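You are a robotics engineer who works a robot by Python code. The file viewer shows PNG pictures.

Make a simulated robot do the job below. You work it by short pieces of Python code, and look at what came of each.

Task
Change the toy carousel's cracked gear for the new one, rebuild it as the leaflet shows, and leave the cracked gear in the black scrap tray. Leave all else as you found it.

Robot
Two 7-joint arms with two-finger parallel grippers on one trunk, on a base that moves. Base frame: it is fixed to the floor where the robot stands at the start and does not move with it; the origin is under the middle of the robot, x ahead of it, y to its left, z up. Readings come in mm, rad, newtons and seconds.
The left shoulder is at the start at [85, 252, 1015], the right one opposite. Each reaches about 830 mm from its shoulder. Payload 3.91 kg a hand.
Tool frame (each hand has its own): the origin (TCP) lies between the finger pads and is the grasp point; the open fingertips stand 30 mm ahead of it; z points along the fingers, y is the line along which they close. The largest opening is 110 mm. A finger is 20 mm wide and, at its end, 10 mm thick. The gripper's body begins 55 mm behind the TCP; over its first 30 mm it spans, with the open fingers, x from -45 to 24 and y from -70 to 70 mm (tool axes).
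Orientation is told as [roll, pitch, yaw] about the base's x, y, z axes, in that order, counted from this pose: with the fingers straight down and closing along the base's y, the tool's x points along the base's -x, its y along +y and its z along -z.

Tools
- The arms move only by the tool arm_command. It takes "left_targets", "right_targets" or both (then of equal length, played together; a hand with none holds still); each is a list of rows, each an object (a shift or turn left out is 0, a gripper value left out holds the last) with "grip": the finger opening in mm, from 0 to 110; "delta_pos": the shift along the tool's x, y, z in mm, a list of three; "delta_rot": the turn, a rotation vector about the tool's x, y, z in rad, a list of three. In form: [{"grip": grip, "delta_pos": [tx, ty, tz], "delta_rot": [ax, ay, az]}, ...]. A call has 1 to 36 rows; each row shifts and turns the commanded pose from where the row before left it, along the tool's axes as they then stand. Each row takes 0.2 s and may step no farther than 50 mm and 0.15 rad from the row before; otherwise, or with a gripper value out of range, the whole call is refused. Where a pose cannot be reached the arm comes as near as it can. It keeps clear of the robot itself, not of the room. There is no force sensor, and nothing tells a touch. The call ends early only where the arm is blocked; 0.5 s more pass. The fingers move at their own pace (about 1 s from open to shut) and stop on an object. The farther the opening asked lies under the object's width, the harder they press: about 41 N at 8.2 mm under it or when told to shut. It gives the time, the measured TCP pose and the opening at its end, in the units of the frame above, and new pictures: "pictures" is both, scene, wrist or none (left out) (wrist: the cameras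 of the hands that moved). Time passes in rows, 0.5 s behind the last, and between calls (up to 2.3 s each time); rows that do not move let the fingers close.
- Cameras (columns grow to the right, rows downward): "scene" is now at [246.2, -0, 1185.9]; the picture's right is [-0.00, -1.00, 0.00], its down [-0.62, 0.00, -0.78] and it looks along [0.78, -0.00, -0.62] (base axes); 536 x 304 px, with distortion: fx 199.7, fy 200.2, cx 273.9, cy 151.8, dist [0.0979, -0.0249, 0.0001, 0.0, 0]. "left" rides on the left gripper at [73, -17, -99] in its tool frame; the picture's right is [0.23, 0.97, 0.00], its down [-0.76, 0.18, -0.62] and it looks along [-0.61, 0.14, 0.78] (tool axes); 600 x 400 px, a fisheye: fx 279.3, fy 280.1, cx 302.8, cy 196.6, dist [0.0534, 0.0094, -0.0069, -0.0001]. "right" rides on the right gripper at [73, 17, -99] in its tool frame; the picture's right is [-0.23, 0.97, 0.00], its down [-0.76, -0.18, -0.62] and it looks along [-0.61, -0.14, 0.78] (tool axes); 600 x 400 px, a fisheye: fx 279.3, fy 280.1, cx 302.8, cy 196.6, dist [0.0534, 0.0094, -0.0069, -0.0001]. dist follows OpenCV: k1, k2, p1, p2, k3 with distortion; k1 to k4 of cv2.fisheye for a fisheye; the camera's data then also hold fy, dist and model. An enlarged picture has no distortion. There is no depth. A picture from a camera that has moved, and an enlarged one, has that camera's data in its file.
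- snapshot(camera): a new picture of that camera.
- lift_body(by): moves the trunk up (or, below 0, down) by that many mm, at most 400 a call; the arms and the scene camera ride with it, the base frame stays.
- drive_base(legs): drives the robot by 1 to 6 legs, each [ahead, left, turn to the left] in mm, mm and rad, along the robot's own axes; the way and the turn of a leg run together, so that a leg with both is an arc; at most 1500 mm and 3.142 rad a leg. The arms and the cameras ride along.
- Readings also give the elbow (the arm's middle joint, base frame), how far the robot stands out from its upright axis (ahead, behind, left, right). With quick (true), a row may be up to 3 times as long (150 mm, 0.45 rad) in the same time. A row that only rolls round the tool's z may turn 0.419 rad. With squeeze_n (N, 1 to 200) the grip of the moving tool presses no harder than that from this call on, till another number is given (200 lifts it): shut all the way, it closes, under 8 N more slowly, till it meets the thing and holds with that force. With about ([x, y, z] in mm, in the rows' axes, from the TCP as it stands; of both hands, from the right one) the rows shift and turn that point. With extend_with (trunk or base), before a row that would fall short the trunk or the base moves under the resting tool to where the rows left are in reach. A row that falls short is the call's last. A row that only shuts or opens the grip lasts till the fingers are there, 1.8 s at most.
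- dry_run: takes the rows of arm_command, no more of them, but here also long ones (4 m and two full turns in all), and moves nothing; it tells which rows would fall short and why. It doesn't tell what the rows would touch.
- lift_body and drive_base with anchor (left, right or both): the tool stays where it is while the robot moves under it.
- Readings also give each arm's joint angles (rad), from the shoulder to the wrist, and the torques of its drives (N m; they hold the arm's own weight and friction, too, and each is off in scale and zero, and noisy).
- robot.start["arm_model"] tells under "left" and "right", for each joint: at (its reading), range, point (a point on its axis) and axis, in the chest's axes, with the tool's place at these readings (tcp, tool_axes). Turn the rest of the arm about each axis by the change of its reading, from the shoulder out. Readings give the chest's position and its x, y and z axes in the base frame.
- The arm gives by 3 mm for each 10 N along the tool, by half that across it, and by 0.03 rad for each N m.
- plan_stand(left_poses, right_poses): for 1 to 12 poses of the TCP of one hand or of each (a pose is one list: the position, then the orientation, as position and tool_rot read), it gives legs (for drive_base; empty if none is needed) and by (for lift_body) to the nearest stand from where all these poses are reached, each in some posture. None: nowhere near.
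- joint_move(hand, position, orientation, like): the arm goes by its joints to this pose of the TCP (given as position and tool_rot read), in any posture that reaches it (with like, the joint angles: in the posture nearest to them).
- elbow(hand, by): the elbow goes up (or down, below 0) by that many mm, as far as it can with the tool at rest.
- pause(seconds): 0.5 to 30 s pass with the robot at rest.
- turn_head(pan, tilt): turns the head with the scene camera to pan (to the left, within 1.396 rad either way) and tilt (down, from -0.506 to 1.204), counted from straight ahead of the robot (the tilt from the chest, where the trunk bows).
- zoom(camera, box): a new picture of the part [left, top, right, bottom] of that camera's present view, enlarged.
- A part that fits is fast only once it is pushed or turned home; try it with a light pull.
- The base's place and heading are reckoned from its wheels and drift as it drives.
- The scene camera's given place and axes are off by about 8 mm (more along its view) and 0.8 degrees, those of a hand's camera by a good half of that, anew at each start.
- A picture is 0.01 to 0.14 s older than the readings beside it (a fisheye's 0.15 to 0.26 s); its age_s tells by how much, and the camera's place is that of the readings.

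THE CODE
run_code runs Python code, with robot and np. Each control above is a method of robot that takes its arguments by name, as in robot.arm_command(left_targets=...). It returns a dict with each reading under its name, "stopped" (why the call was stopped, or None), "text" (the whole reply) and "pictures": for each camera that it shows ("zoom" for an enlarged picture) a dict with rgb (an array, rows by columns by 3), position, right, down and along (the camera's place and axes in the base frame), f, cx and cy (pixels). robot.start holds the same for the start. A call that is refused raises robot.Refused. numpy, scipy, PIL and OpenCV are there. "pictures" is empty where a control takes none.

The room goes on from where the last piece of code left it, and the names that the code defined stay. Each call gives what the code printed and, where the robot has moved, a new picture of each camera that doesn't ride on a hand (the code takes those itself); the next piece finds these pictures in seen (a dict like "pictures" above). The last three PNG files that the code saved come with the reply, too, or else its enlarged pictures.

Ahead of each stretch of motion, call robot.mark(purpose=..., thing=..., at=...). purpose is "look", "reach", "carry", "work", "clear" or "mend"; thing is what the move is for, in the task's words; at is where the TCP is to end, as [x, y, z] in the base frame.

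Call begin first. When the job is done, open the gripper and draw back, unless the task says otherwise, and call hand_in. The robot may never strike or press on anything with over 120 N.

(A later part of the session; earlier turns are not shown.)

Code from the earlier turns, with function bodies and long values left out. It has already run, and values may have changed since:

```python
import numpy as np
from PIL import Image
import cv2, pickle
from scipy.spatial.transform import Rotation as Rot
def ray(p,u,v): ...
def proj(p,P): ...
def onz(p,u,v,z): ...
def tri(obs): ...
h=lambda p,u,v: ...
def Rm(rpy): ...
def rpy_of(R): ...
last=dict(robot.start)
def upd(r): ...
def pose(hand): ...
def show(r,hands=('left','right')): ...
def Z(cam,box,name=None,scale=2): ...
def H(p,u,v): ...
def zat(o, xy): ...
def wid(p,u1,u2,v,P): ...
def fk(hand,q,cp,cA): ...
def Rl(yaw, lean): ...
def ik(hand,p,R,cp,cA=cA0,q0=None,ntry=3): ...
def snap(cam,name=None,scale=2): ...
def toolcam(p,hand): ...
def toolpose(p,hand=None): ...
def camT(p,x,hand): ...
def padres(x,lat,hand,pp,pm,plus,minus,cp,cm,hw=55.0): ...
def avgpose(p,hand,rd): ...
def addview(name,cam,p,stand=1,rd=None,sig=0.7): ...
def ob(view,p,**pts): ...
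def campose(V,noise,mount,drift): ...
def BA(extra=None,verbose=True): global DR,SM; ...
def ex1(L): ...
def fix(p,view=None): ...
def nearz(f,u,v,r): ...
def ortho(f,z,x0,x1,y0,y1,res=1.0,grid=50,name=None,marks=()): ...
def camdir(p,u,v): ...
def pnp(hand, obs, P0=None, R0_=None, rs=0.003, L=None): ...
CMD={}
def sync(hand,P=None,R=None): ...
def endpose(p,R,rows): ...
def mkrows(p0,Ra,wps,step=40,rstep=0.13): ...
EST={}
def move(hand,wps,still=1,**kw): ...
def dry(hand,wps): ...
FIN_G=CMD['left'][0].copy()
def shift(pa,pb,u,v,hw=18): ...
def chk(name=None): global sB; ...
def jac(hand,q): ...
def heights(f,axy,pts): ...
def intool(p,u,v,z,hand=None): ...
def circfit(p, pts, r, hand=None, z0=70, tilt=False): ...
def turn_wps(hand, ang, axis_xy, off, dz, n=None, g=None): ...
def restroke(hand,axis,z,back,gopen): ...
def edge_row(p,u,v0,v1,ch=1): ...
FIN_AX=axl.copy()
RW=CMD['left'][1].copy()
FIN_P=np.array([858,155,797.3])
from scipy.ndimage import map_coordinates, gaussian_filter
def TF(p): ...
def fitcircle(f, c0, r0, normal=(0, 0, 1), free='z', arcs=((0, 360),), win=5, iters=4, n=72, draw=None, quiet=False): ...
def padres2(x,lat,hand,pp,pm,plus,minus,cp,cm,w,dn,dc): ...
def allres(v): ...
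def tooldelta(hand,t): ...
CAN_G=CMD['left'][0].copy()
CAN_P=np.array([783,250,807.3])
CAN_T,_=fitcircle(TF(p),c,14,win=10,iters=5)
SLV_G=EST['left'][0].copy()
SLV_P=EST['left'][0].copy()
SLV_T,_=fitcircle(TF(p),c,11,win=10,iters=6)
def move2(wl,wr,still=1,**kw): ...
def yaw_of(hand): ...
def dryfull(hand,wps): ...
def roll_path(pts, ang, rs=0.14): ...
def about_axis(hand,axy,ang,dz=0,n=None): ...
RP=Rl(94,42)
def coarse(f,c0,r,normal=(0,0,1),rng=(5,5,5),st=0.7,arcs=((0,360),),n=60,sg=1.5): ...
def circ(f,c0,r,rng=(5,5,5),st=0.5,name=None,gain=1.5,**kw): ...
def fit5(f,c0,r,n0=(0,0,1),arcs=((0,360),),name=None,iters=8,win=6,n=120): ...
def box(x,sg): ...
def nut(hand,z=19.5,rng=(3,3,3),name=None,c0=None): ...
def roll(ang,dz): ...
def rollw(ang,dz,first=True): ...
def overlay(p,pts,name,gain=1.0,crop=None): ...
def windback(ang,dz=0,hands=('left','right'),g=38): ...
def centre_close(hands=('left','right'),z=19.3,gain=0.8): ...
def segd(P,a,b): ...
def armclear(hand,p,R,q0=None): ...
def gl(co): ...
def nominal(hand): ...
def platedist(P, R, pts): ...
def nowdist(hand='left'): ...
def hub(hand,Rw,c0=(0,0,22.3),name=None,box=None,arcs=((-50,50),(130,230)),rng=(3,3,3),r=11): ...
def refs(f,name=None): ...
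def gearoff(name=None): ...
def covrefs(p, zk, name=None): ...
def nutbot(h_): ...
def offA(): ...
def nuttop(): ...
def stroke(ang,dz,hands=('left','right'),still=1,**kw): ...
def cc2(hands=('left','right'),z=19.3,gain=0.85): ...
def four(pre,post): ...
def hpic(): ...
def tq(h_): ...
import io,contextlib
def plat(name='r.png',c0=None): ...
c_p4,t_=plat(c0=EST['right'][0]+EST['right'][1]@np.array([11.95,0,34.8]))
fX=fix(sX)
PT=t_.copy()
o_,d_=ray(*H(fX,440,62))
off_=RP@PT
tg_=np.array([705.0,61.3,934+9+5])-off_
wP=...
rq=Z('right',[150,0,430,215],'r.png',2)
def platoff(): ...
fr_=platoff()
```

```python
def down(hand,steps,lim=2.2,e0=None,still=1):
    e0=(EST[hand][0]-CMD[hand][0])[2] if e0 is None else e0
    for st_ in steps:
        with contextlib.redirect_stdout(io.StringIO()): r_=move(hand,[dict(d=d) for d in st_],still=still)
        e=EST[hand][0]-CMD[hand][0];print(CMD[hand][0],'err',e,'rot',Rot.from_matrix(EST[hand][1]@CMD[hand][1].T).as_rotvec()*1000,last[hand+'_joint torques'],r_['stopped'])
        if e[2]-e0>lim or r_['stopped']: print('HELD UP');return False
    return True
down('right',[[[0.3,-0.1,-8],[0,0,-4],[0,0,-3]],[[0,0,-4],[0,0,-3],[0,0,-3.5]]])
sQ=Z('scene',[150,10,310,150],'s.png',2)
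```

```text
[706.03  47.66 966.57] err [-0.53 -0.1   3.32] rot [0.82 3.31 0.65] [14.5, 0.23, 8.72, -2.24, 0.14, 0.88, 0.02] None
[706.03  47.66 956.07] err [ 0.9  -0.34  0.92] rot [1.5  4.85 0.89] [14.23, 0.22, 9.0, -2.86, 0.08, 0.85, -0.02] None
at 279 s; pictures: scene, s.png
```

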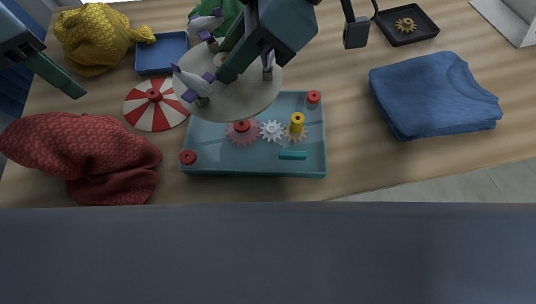

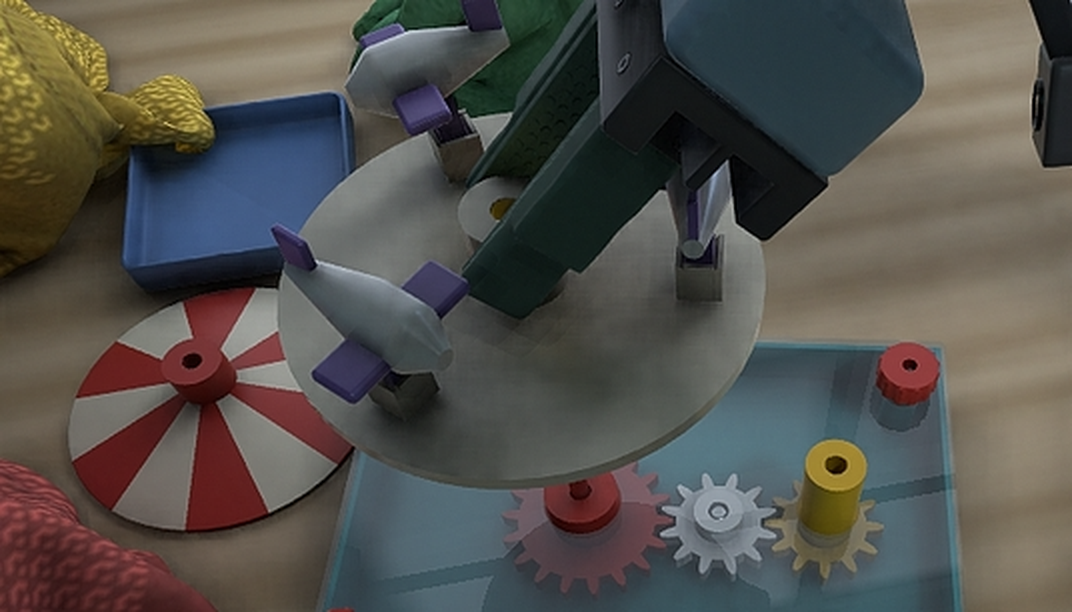

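```python
ok=down('right',[[[0,0,-8],[0,0,-12],[0,0,-15]],[[0,0,-15],[0,0,-20],[0,0,-20],[0,0,-15],[0,0,-8]]],e0=1.0,lim=2.5,still=2)
fr_=fix(Z('right',[150,0,430,215],None,2));cw=EST['right'][0]+EST['right'][1]@PT
c1,n1=fit5(fr_,cw,75,arcs=((0,20),(160,360)),name='r.png');print(cw)
```

```text
[706.03  47.66 921.07] err [0.13 0.34 1.  ] rot [2.29 3.81 1.63] [14.87, 0.41, 8.48, -2.6, 0.11, 0.41, 0.04] None
[706.03  47.66 843.07] err [-0.41  0.03  1.65] rot [1.5  4.71 1.84] [13.78, 0.19, 8.92, -1.2, 0.1, 0.4, -0.06] None
c [704.69  61.25 811.15] normal mrad [  -1.   -7. 1000.] med 0.04
[704.7   61.27 811.17]
at 282 s; pictures: scene, r.png
```

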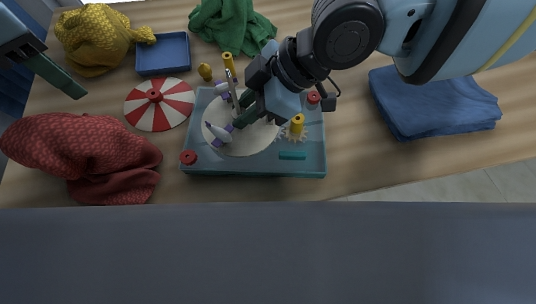

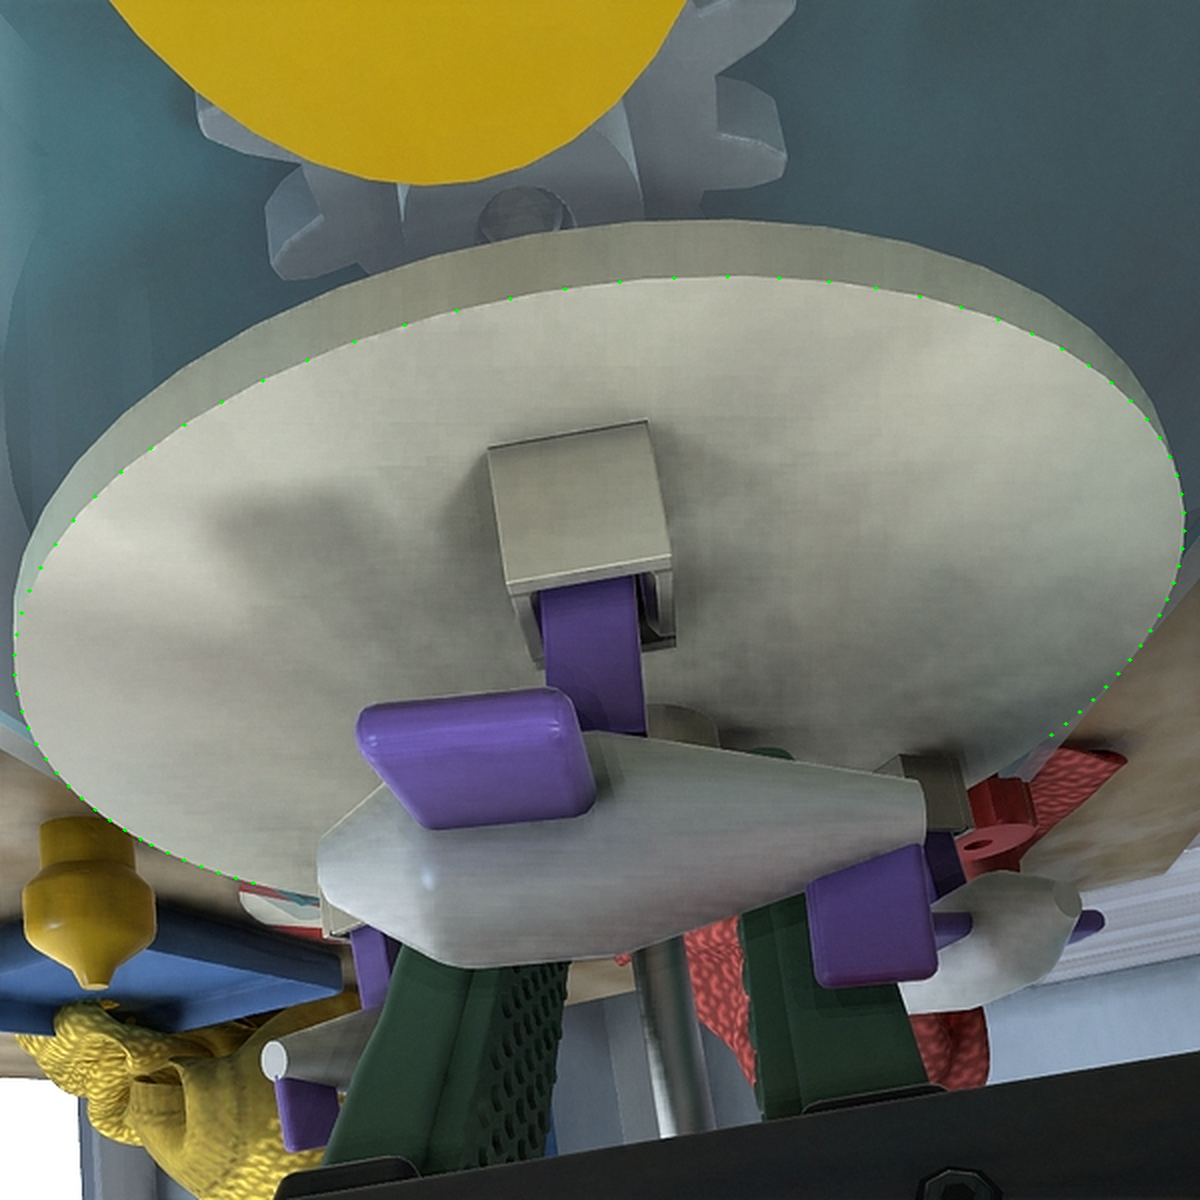

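```python
ok=down('right',[[[0,0,-4],[0,0,-2.5],[0,0,-1.5]]],e0=1.3,lim=2.5,still=2)
fr_=fix(Z('right',[150,0,430,215],None,2));cw=EST['right'][0]+EST['right'][1]@PT
c1,n1=fit5(fr_,cw,75,arcs=((0,20),(160,360)));print(cw)
sQ=Z('scene',[185,70,305,170],'s.png',2)
```

```text
[706.03  47.66 835.07] err [-0.88 -0.81  3.29] rot [3.8  3.78 1.08] [13.05, 0.51, 6.28, -0.71, -0.07, -0.3, -0.05] None
c [704.24  60.5  804.83] normal mrad [  -2.5   -9.1 1000. ] med 0.19
[704.27  60.52 804.85]
at 283 s; pictures: scene, s.png
```

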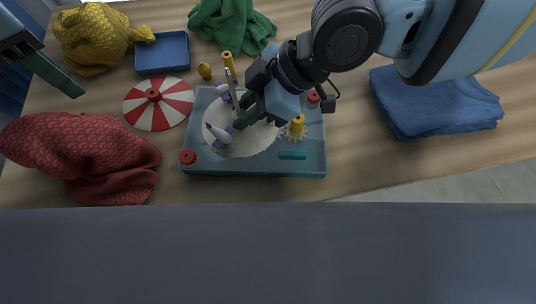

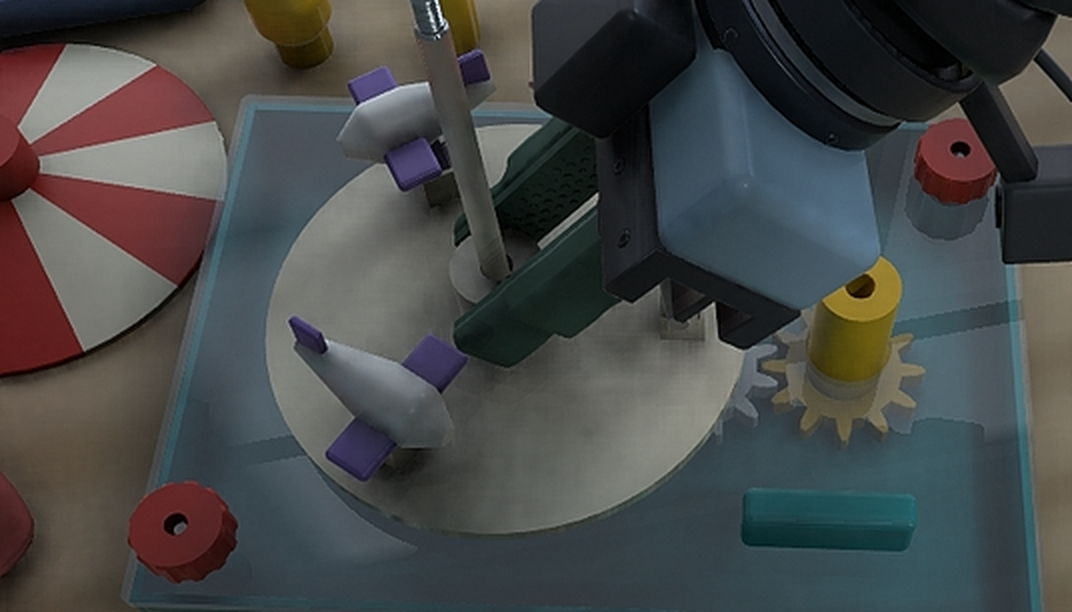

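```python
robot.mark(purpose='clear',thing='platform',at=[690,-175,975])
zt_=RP[:,2]
move('right',[dict(d=[0,0,2.2]),dict(g=37),dict(d=-12*zt_+[0,0,0.5]),dict(d=-28*zt_+[0,0,1]),dict(d=-45*zt_,step=46)],still=0)
wr=[dict(p=[700,-90,950],step=45,g=64),dict(p=[690,-175,975],step=35)]
wl=[dict(p=[800,240,905],R=Rl(195,0),rstep=.145),dict(p=[858,125,900],R=Rl(245,0),rstep=.145),dict(p=[864.3,98,872],R=RW,rstep=.145,step=25,g=36)]
dryfull('left',wl+[dict(p=[864.3,98,826.5])]);dryfull('right',wr)
print(SLV_G,SLV_P,SLV_T,CAN_G,CAN_P,CAN_T,FIN_G,FIN_P,FIN_AX)
sQ=Z('scene',[185,70,305,170],'s.png',2)
```

```text
right cmd [710.    -9.08 901.93] est [710.29 -10.52 901.92] err [ 0.29 -1.44 -0.02] rot err mrad [-2.56  3.75  1.43] w 37.2 stopped None
   q [2.265, 0.672, -1.583, 2.077, 1.859, -0.867, -0.311] tau [13.43, -0.03, 8.7, -2.22, 0.29, 0.5, -0.04] chest [344.8, 0.5, 1028.2] t 284.6
18 every row is in reach
6 every row is in reach
[704.1   61.76 896.59] [864.31  97.67 827.02] [ 0.76 -0.28  7.31] [703.63  62.87 938.5 ] [783.  250.  807.3] [-0.25  0.37 16.03] [704.6  59.8 960.5] [858.  155.  797.3] [703.62  61.11]
at 285 s; pictures: scene, s.png
```

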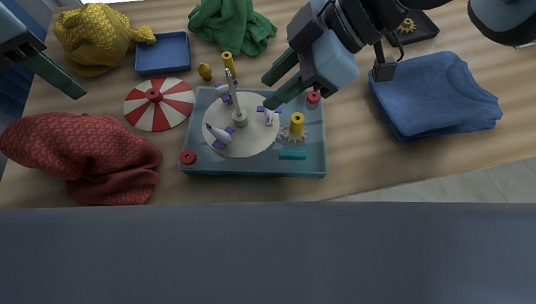

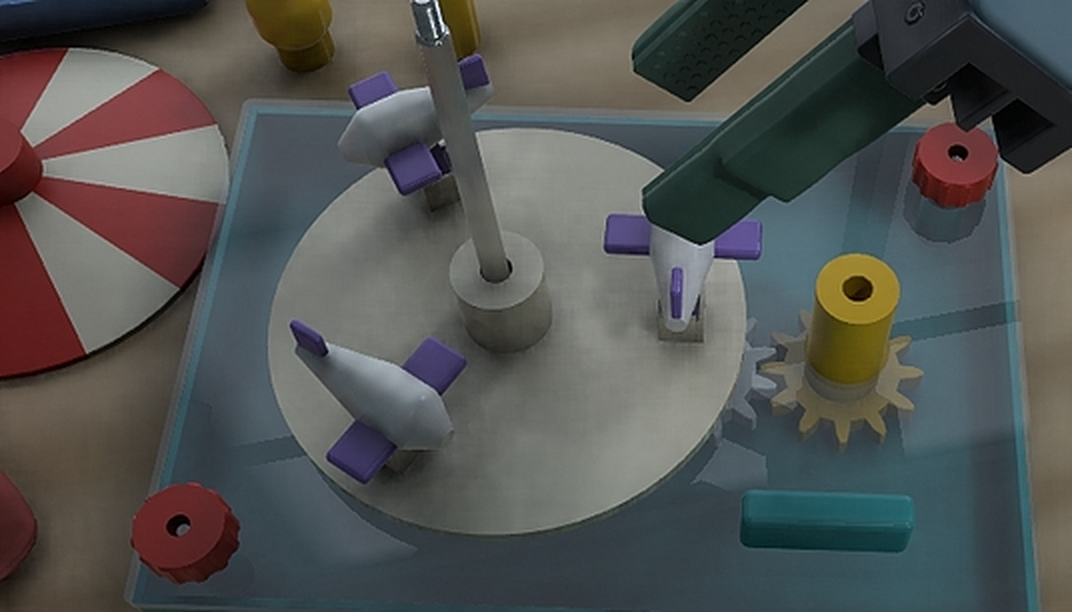

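```python
robot.mark(purpose='reach',thing='yellow sleeve',at=[864.3,98,827])
move2(wl,wr,still=3)
ls_=Z('left',[230,50,390,210],None,2)
c_s=circ(fix(ls_),np.array([864.5,98.4,819.7]),11,rng=(4,4,4),name='l.png')
rv_=Z('right',[200,60,400,260],'r.png',2)
```

```text
left cmd [864.3  98.  872. ] est [865.5   98.39 873.98] err [1.2  0.39 1.98] rot err mrad [ 3.33 -2.55 -3.53] w 36.2 stopped None
   q [2.492, 0.333, -1.911, 1.396, -1.239, 1.403, 2.29] tau [21.31, -0.55, 7.17, -3.3, 0.01, -0.01, -0.08] chest [344.7, -0.7, 1028.0] t 288.5
right cmd [ 690. -175.  975.] est [ 690.92 -175.08  975.56] err [ 0.92 -0.08  0.56] rot err mrad [-3.    4.04  0.67] w 64.5 stopped None
   q [2.328, 1.15, -1.403, 2.154, 2.217, -1.187, -0.642] tau [9.84, -1.0, 7.66, -2.74, 0.45, 0.49, 0.0] chest [344.7, -0.7, 1028.0] t 288.5
circle [865.19  98.51 819.3 ] r 11 median res px 0.13
at 289 s; pictures: scene, l.png, r.png
```

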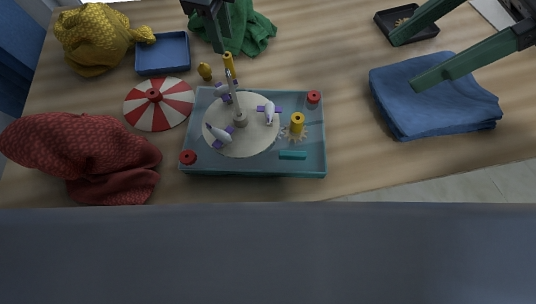

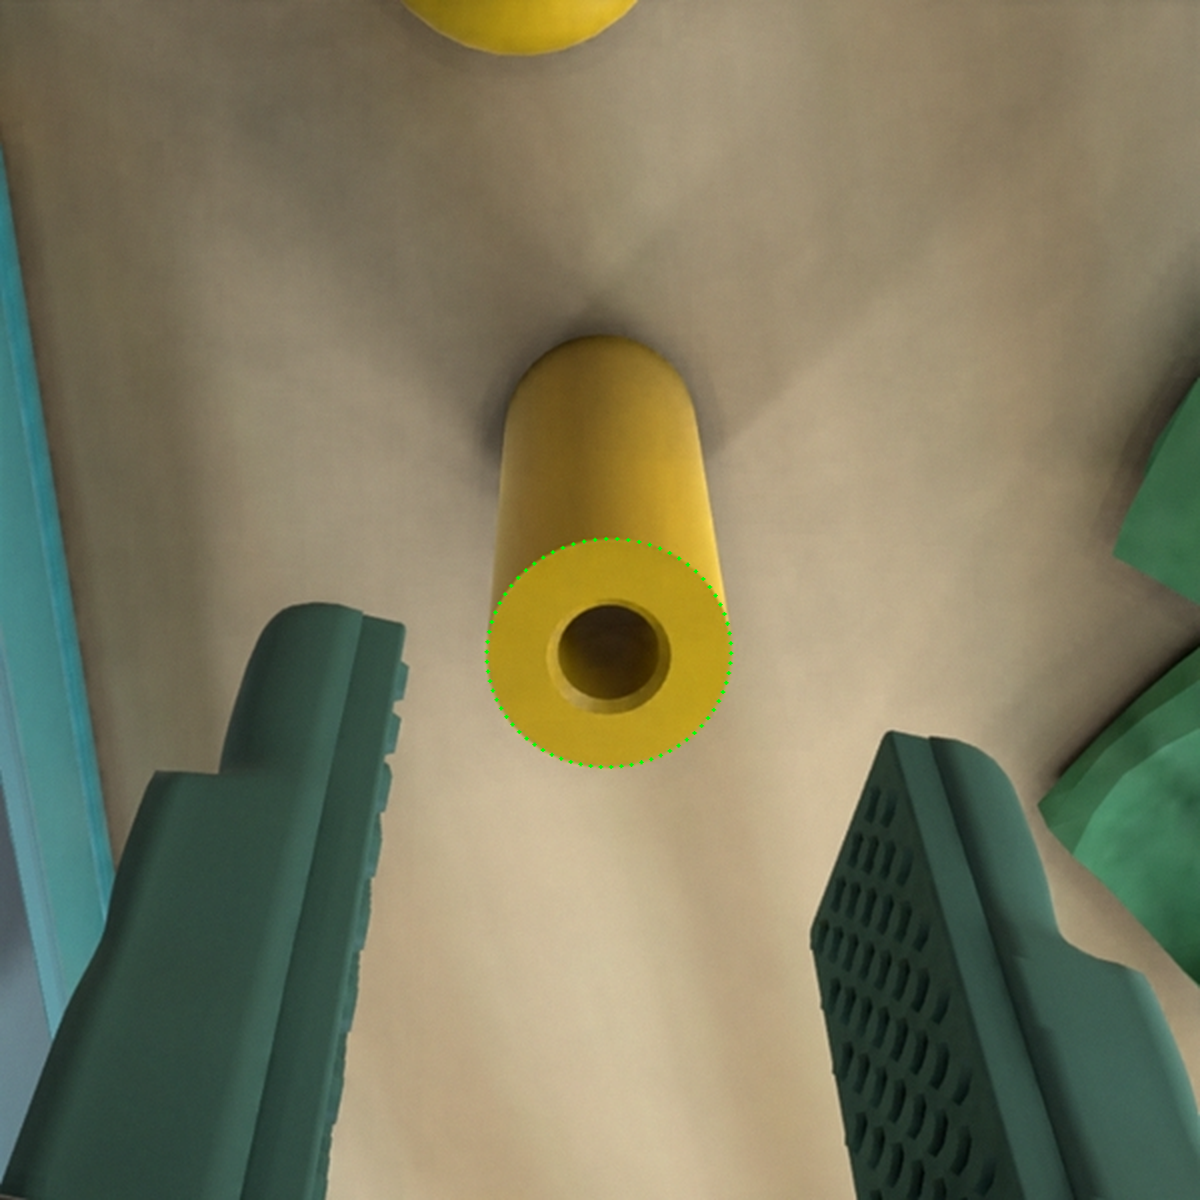

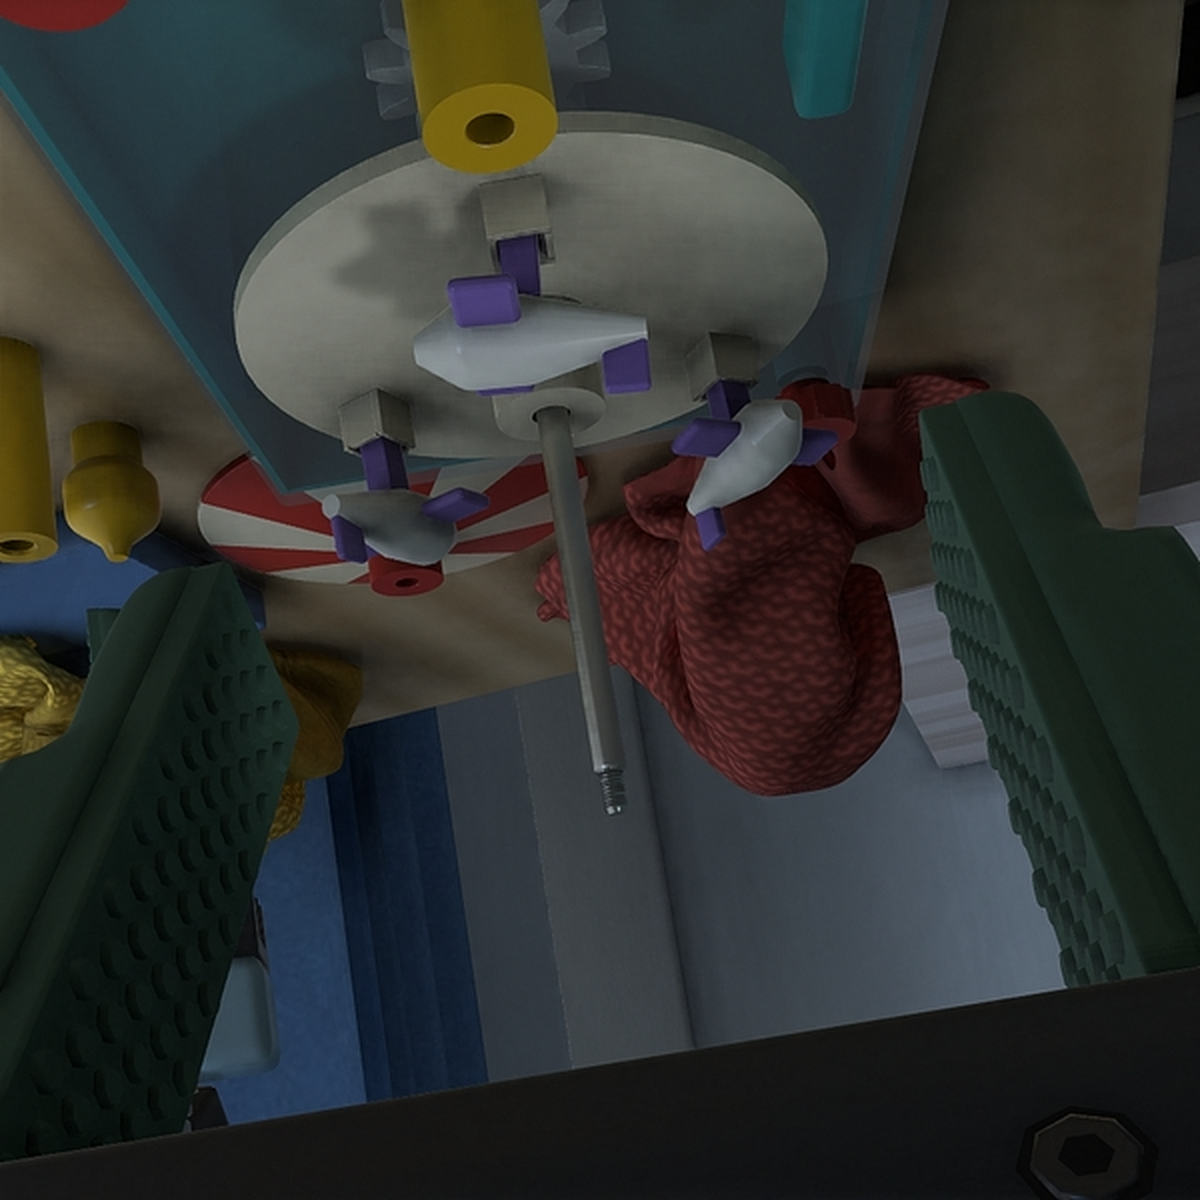

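```python
d_=c_s+[0,0,7.4]-EST['left'][0]
move('left',[dict(d=d_*[1,1,.6],step=35),dict(d=d_*[0,0,.4])],still=3)
t_,p_=hub('left',RW,c0=(0,0,7.4),name='l.png',box=[240,100,390,250],arcs=((0,360),),rng=(4,4,4))
```

```text
left cmd [863.99  98.12 824.72] est [865.11  98.3  825.75] err [1.11 0.18 1.03] rot err mrad [ 2.43 -2.93 -3.25] w 36.2 stopped None
   q [2.433, 0.328, -1.96, 1.408, -1.281, 1.318, 2.302] tau [21.62, -0.23, 7.4, -3.1, 0.07, 0.04, -0.05] chest [344.9, 0.8, 1025.7] t 289.6
circle [-0.23 -0.85  6.45] r 11 median res px 0.04
world [864.25  98.31 819.29]
at 290 s; pictures: scene, l.png
```

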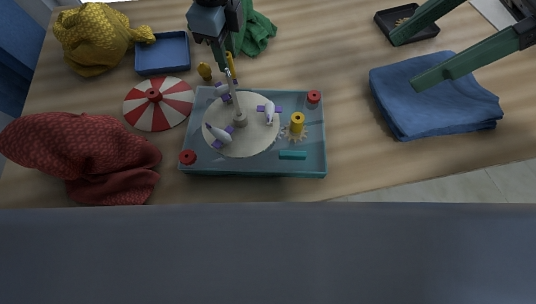

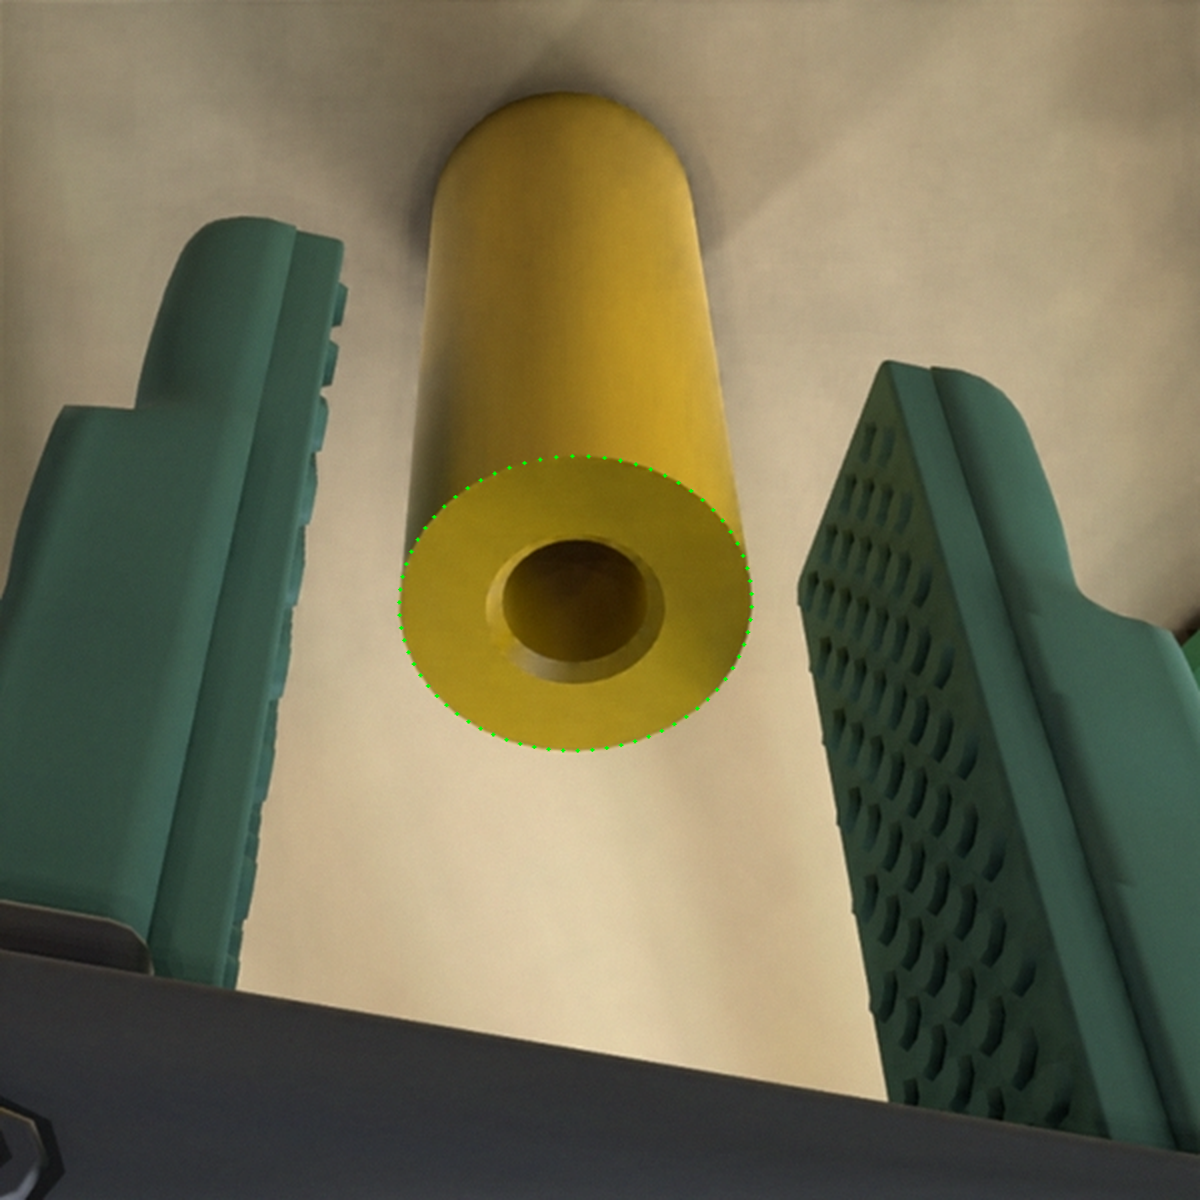

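```python
move('left',[dict(d=0.8*tooldelta('left',[t_[0],t_[1],0]),g=28),dict(g=0)],still=1)
robot.mark(purpose='carry',thing='yellow sleeve',at=[704.5,61,896])
tg_=np.array([704.3,61.0,1008.])
wS=[dict(d=[0,0,12]),dict(d=[-5,0,70],step=38),dict(p=[825,92,975],step=40),dict(p=[760,75,1016],step=40),dict(p=tg_+[12,3,8],step=25),dict(p=tg_,step=10)]
dryfull('left',wS+[dict(p=tg_-[0,0,112],step=30)])
```

```text
left cmd [863.29  98.11 824.72] est [864.61  98.66 826.21] err [1.32 0.55 1.5 ] rot err mrad [ 3.57 -2.76 -2.95] w 20.3 stopped None
   q [2.433, 0.328, -1.96, 1.412, -1.281, 1.318, 2.304] tau [21.13, -1.16, 6.93, -3.3, 0.06, 0.05, -0.01] chest [344.8, 0.8, 1025.7] t 290.8
15 every row is in reach
at 291 s; pictures: scene
```

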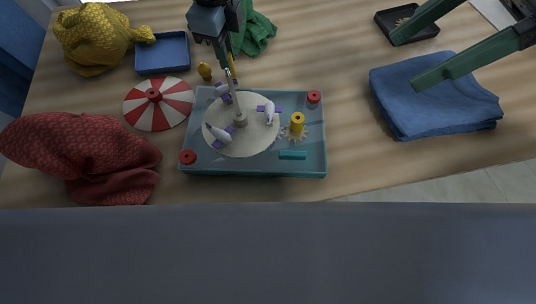

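```python
move('left',wS,still=3)
ST_,p_=hub('left',RW,c0=(0,0,6.6),name=None,box=[240,100,390,250],rng=(2,2,2))
print('bottom',EST['left'][0]+EST['left'][1]@(ST_+[0,0,60]))
sv=Z('scene',[190,20,260,100],'s.png',2);rv_=Z('right',[270,160,340,230],'r.png',2);lv=Z('left',[260,50,370,160],'l.png',2)
```

```text
left cmd [ 704.3   61.  1008. ] est [ 705.53   60.74 1008.62] err [ 1.23 -0.26  0.62] rot err mrad [ 2.79 -2.51 -3.69] w 20.3 stopped None
   q [2.747, 0.412, -1.655, 1.845, -1.037, 1.578, 2.716] tau [16.0, -0.08, 6.81, -5.05, 0.03, 0.04, -0.08] chest [344.4, 0.3, 1025.7] t 293.7
circle [ 0.05 -0.01  6.67] r 11 median res px 0.16
world [ 705.55   60.8  1001.96]
bottom [705.71  60.97 941.96]
at 294 s; pictures: scene, s.png, r.png, l.png
```

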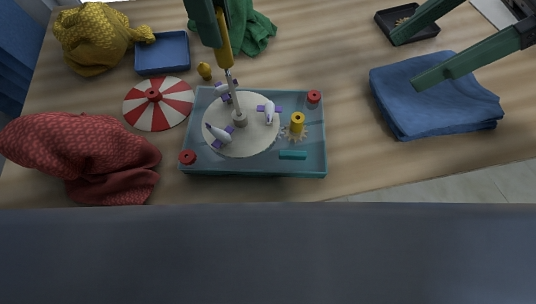

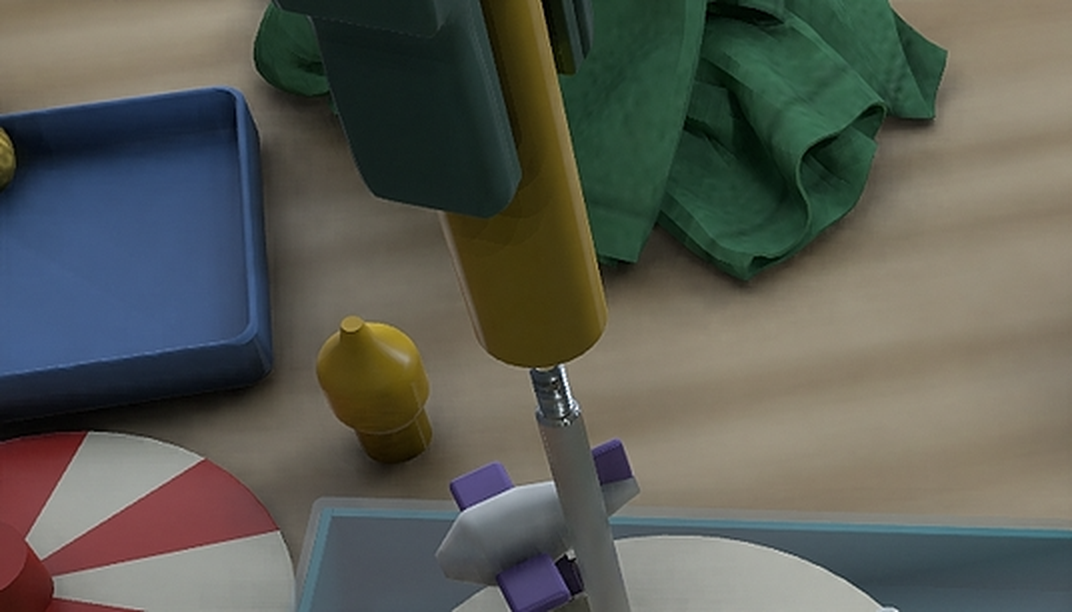

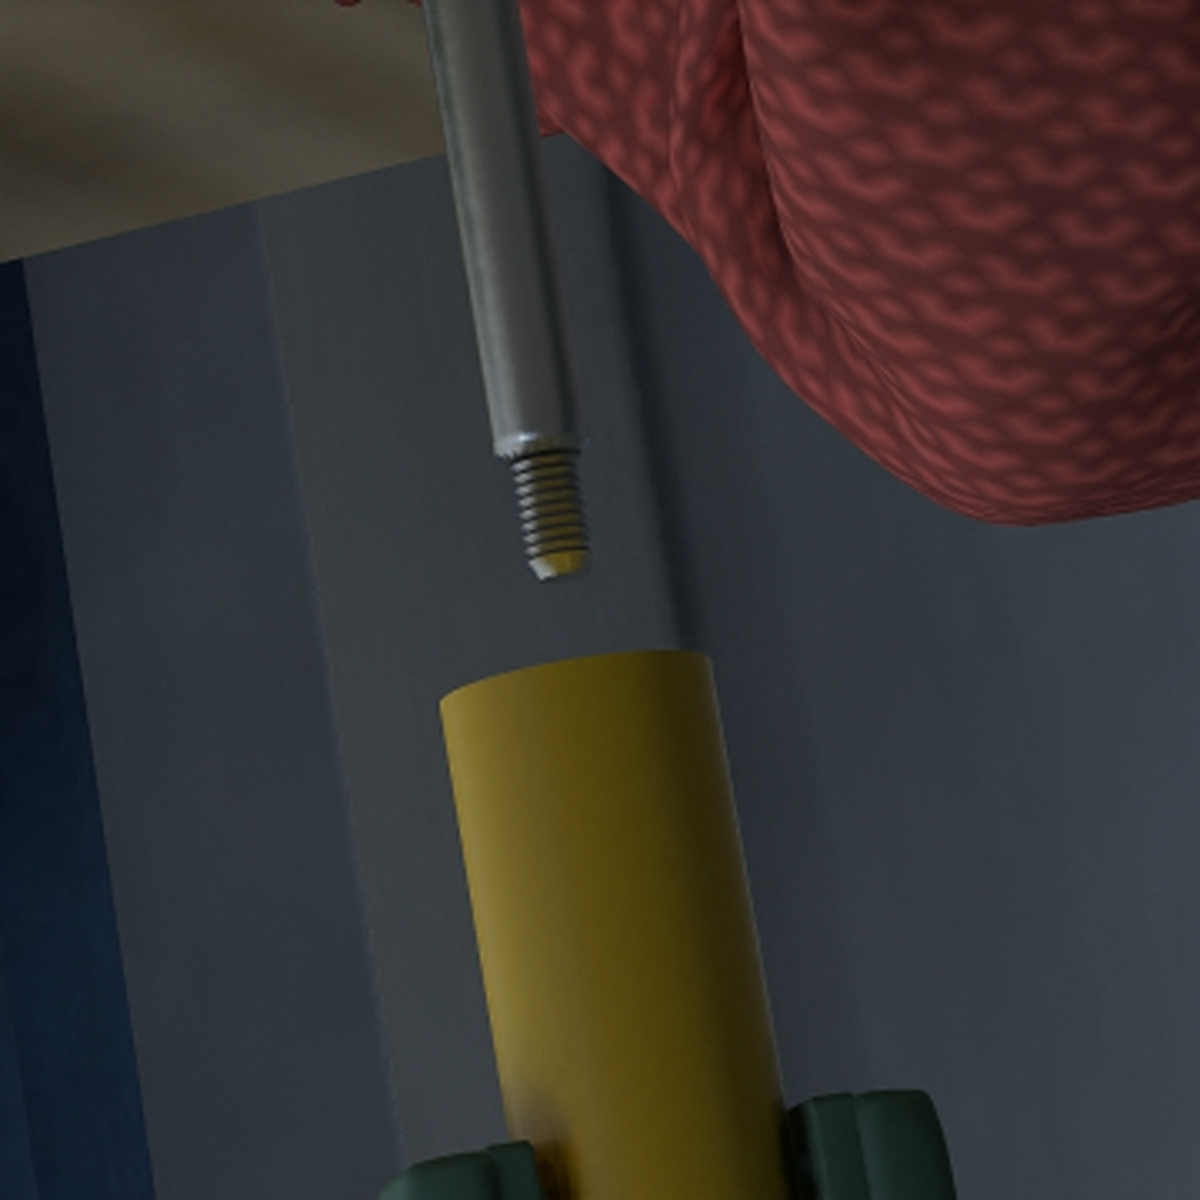

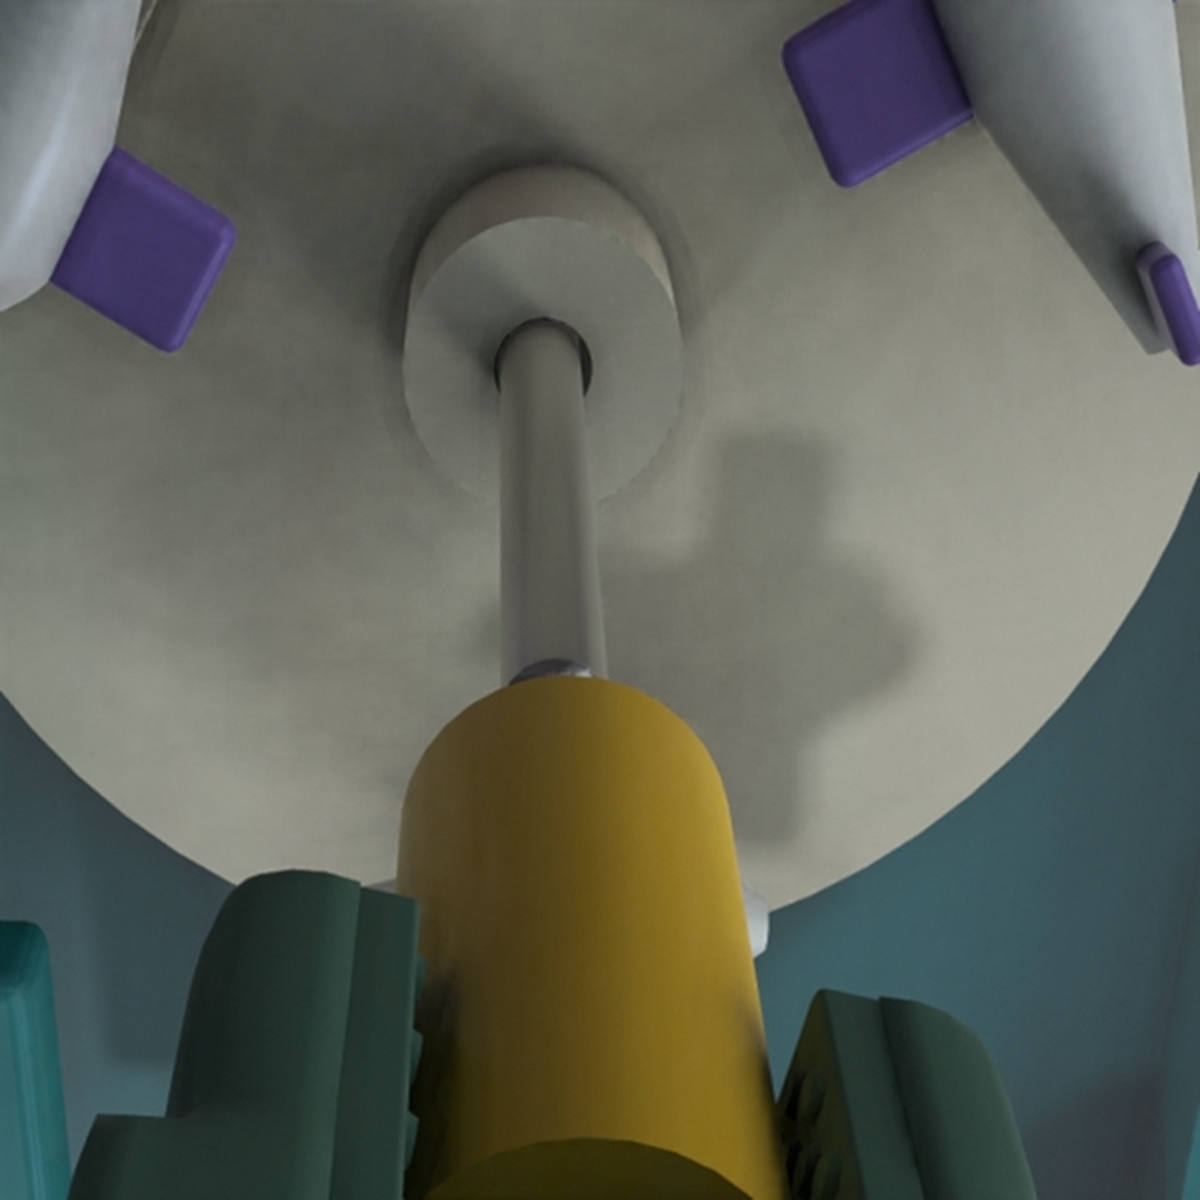

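```python
def side(f,r,zs,ax=(705.0,61.2),w=2.5):
    o=f['position'];v=np.array([ax[0]-o[0],ax[1]-o[1],0.]);D=np.linalg.norm(v);v/=D;n=np.array([-v[1],v[0],0]);im=gaussian_filter(f['rgb'].astype(float),(1,1,0));out=[]
    for zz in zs:
        e=[]
        for sg in (-1,1):
            ts=np.arange(-w,w,0.02);uv=proj(f,np.array([ax[0],ax[1],zz])+np.outer(sg*r+ts,n))
            if uv.min()<2 or uv[:,0].max()>im.shape[1]-2 or uv[:,1].max()>im.shape[0]-2: break
            q=np.stack([map_coordinates(im[...,k_],[uv[:,1],uv[:,0]],order=1) for k_ in range(3)],-1);g=np.linalg.norm(q[10:]-q[:-10],axis=1);e.append(sg*r+ts[g.argmax()+5])
        if len(e)==2: out.append((np.mean(e),(e[1]-e[0])/2))
    out=np.array(out);good=abs(out[:,1]-r)<0.35
    m=np.median(out[good,0]) if good.any() else np.nan
    print('  r',r,'n',n[:2].round(2),'off',round(m,2),'radius',np.median(out[:,1]).round(2),'good',good.sum(),'/',len(out),'sd',out[good,0].std().round(2) if good.any() else '')
    return n[:2],m
def offs(views,r,zs,za=np.arange(900,921,1.5)):
    A=[];b=[]
    for f in views:
        n,m=side(f,r,zs);n,a=side(f,4.0,za);A.append(n);b.append(a-m)
    x=np.linalg.lstsq(np.array(A),np.array(b),rcond=None)[0];print('move by',x.round(2));return x
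x_=offs([fix(sv),fix(rv_),fix(lv)],11,np.arange(944,960,1.))
```

```text
r 11 n [-0.27  0.96] off nan radius 10.42 good 0 / 16 sd 
  r 4.0 n [-0.27  0.96] off 0.18 radius 3.97 good 14 / 14 sd 0.05
  r 11 n [-1.    0.07] off -1.57 radius 10.85 good 16 / 16 sd 0.06
  r 4.0 n [-1.    0.07] off nan radius 3.49 good 0 / 14 sd 
  r 11 n [1.   0.01] off 0.67 radius 12.15 good 6 / 16 sd 0.01
  r 4.0 n [1.   0.01] off 0.42 radius 3.68 good 4 / 14 sd 0.1
move by [nan nan]
at 294 s; pictures: none, as the robot has not moved
```

```python
def strip(f,z0,z1,hw=14,res=0.07,ax=(705.0,61.2),rs=(4,11)):
    o=f['position'];v=np.array([ax[0]-o[0],ax[1]-o[1],0.]);v/=np.linalg.norm(v);n=np.array([-v[1],v[0],0])
    ts=np.arange(-hw,hw,res);zs=np.arange(z1,z0,-res*1.0);P=np.array([ax[0],ax[1],0])+ts[None,:,None]*n+zs[:,None,None]*np.array([0,0,1.])
    uv=proj(f,P.reshape(-1,3)).astype(np.float32).reshape(P.shape[:2]+(2,));im=cv2.remap(np.ascontiguousarray(f['rgb']),uv[...,0],uv[...,1],cv2.INTER_CUBIC)
    im=np.clip(im.astype(float)*(125/max(im.mean(),1)),0,255).astype(np.uint8)
    for r in rs:
        for sg in(-1,1):
            u=int(round((sg*r+hw)/res));im[::6,u]=(0,255,0);im[1::6,u]=(0,255,0)
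    for zz in np.arange(np.ceil(z0/5)*5,z1,5): cv2.putText(im,'-%d'%zz,(0,int((z1-zz)/res)+4),0,.4,(255,255,0),1)
    cv2.putText(im,'+ = %s'%n[:2].round(2),(100,14),0,.45,(255,255,0),1)
    return im
def strips(views,z0,z1,**kw): Image.fromarray(np.hstack([strip(f,z0,z1,**kw) for f in views])).save('o.png')
strips([fix(sv),fix(rv_),fix(lv)],905,965)
```

```text
at 294 s; pictures: o.png
```

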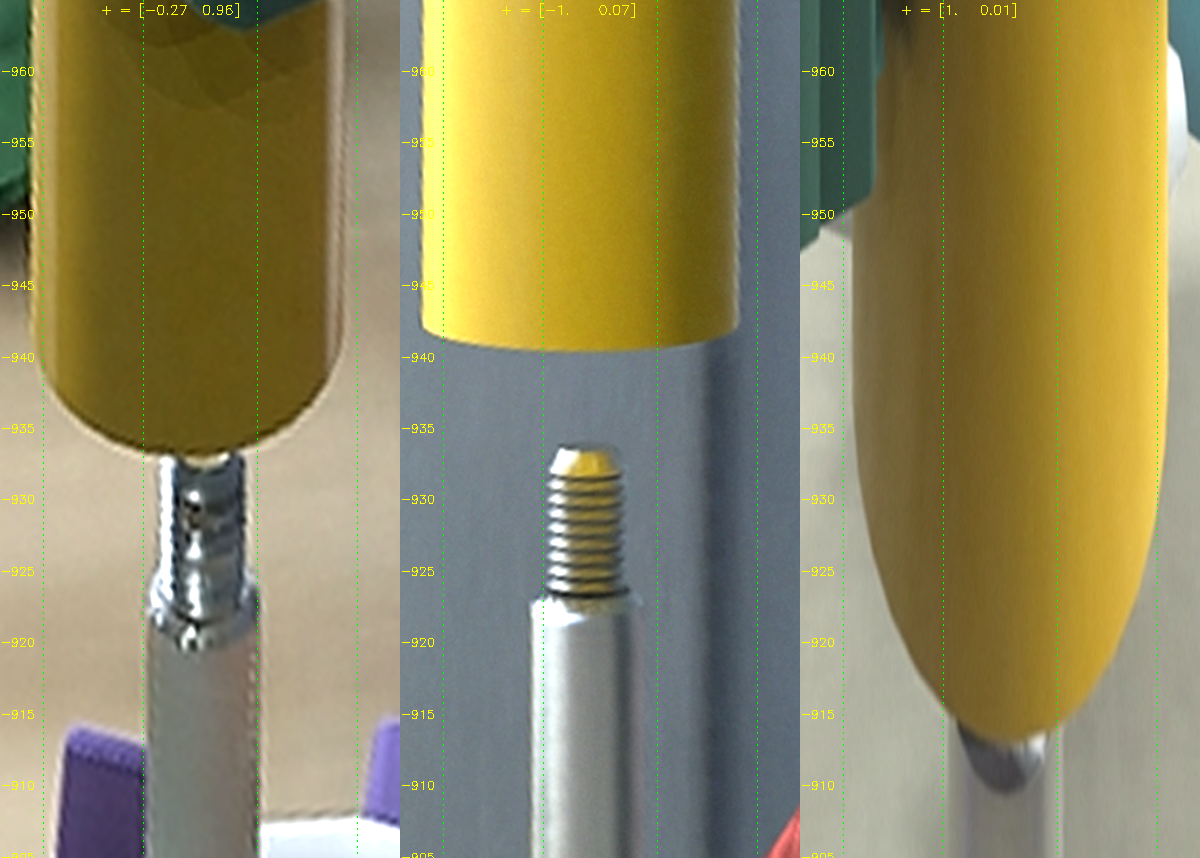

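```python
e0_=(EST['left'][0]-CMD['left'][0])[2]
down('left',[[[-0.3,0.9,-4.5],[0,0,-5],[0,0,-4.5]]],still=2)
def sideviews():
    return [fix(Z('scene',[190,20,260,100],None,2)),fix(Z('right',[270,160,340,230],None,2))]
strips(sideviews(),895,945)
```

```text
[704.   61.9 994. ] err [ 1.32 -0.98  0.9 ] rot [ 3.11 -2.78 -2.86] [16.92, -0.01, 6.84, -4.84, 0.09, 0.05, -0.01] None
at 295 s; pictures: scene, o.png
```

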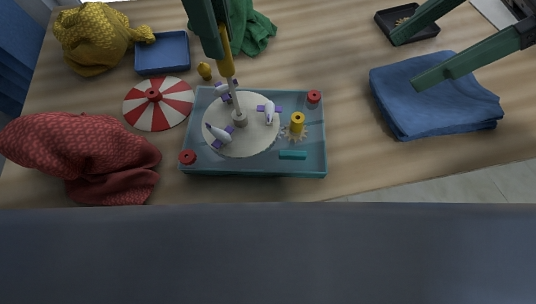

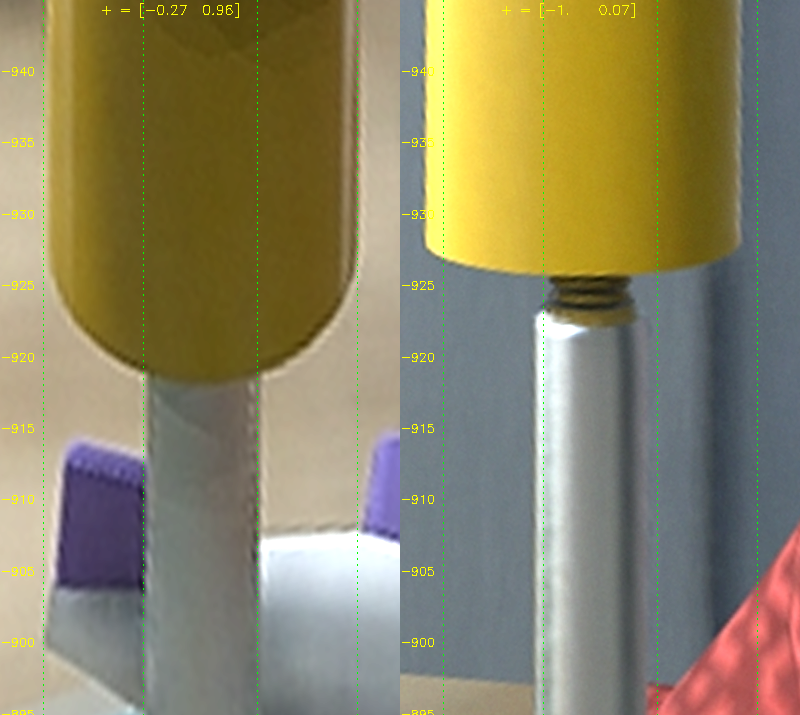

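```python
ok=down('left',[[[-0.5,0,-3],[0,0,-3],[0,0,-4]],[[0,0,-12],[0,0,-20],[0,0,-22],[0,0,-18],[0,0,-10]]],e0=0.8,lim=2.5,still=2)
if ok:
    t_,p_=hub('left',RW,c0=(0,0,6.6),name=None,box=[240,100,390,250],rng=(2,2,2))
    rv_=Z('right',[240,100,360,220],'r.png',2)
```

```text
[703.5  61.9 984. ] err [ 0.65 -0.4   1.32] rot [ 2.9  -1.91 -3.29] [16.54, -0.88, 7.08, -4.38, 0.07, 0.12, -0.03] None
[703.5  61.9 902. ] err [ 1.71 -0.53 -1.44] rot [ 3.61 -1.9  -3.83] [17.04, 0.11, 7.2, -3.5, 0.14, 0.14, -0.05] None
circle [ 0.   -0.01  6.75] r 11 median res px 0.08
world [705.22  61.4  893.81]
at 297 s; pictures: scene, r.png
```

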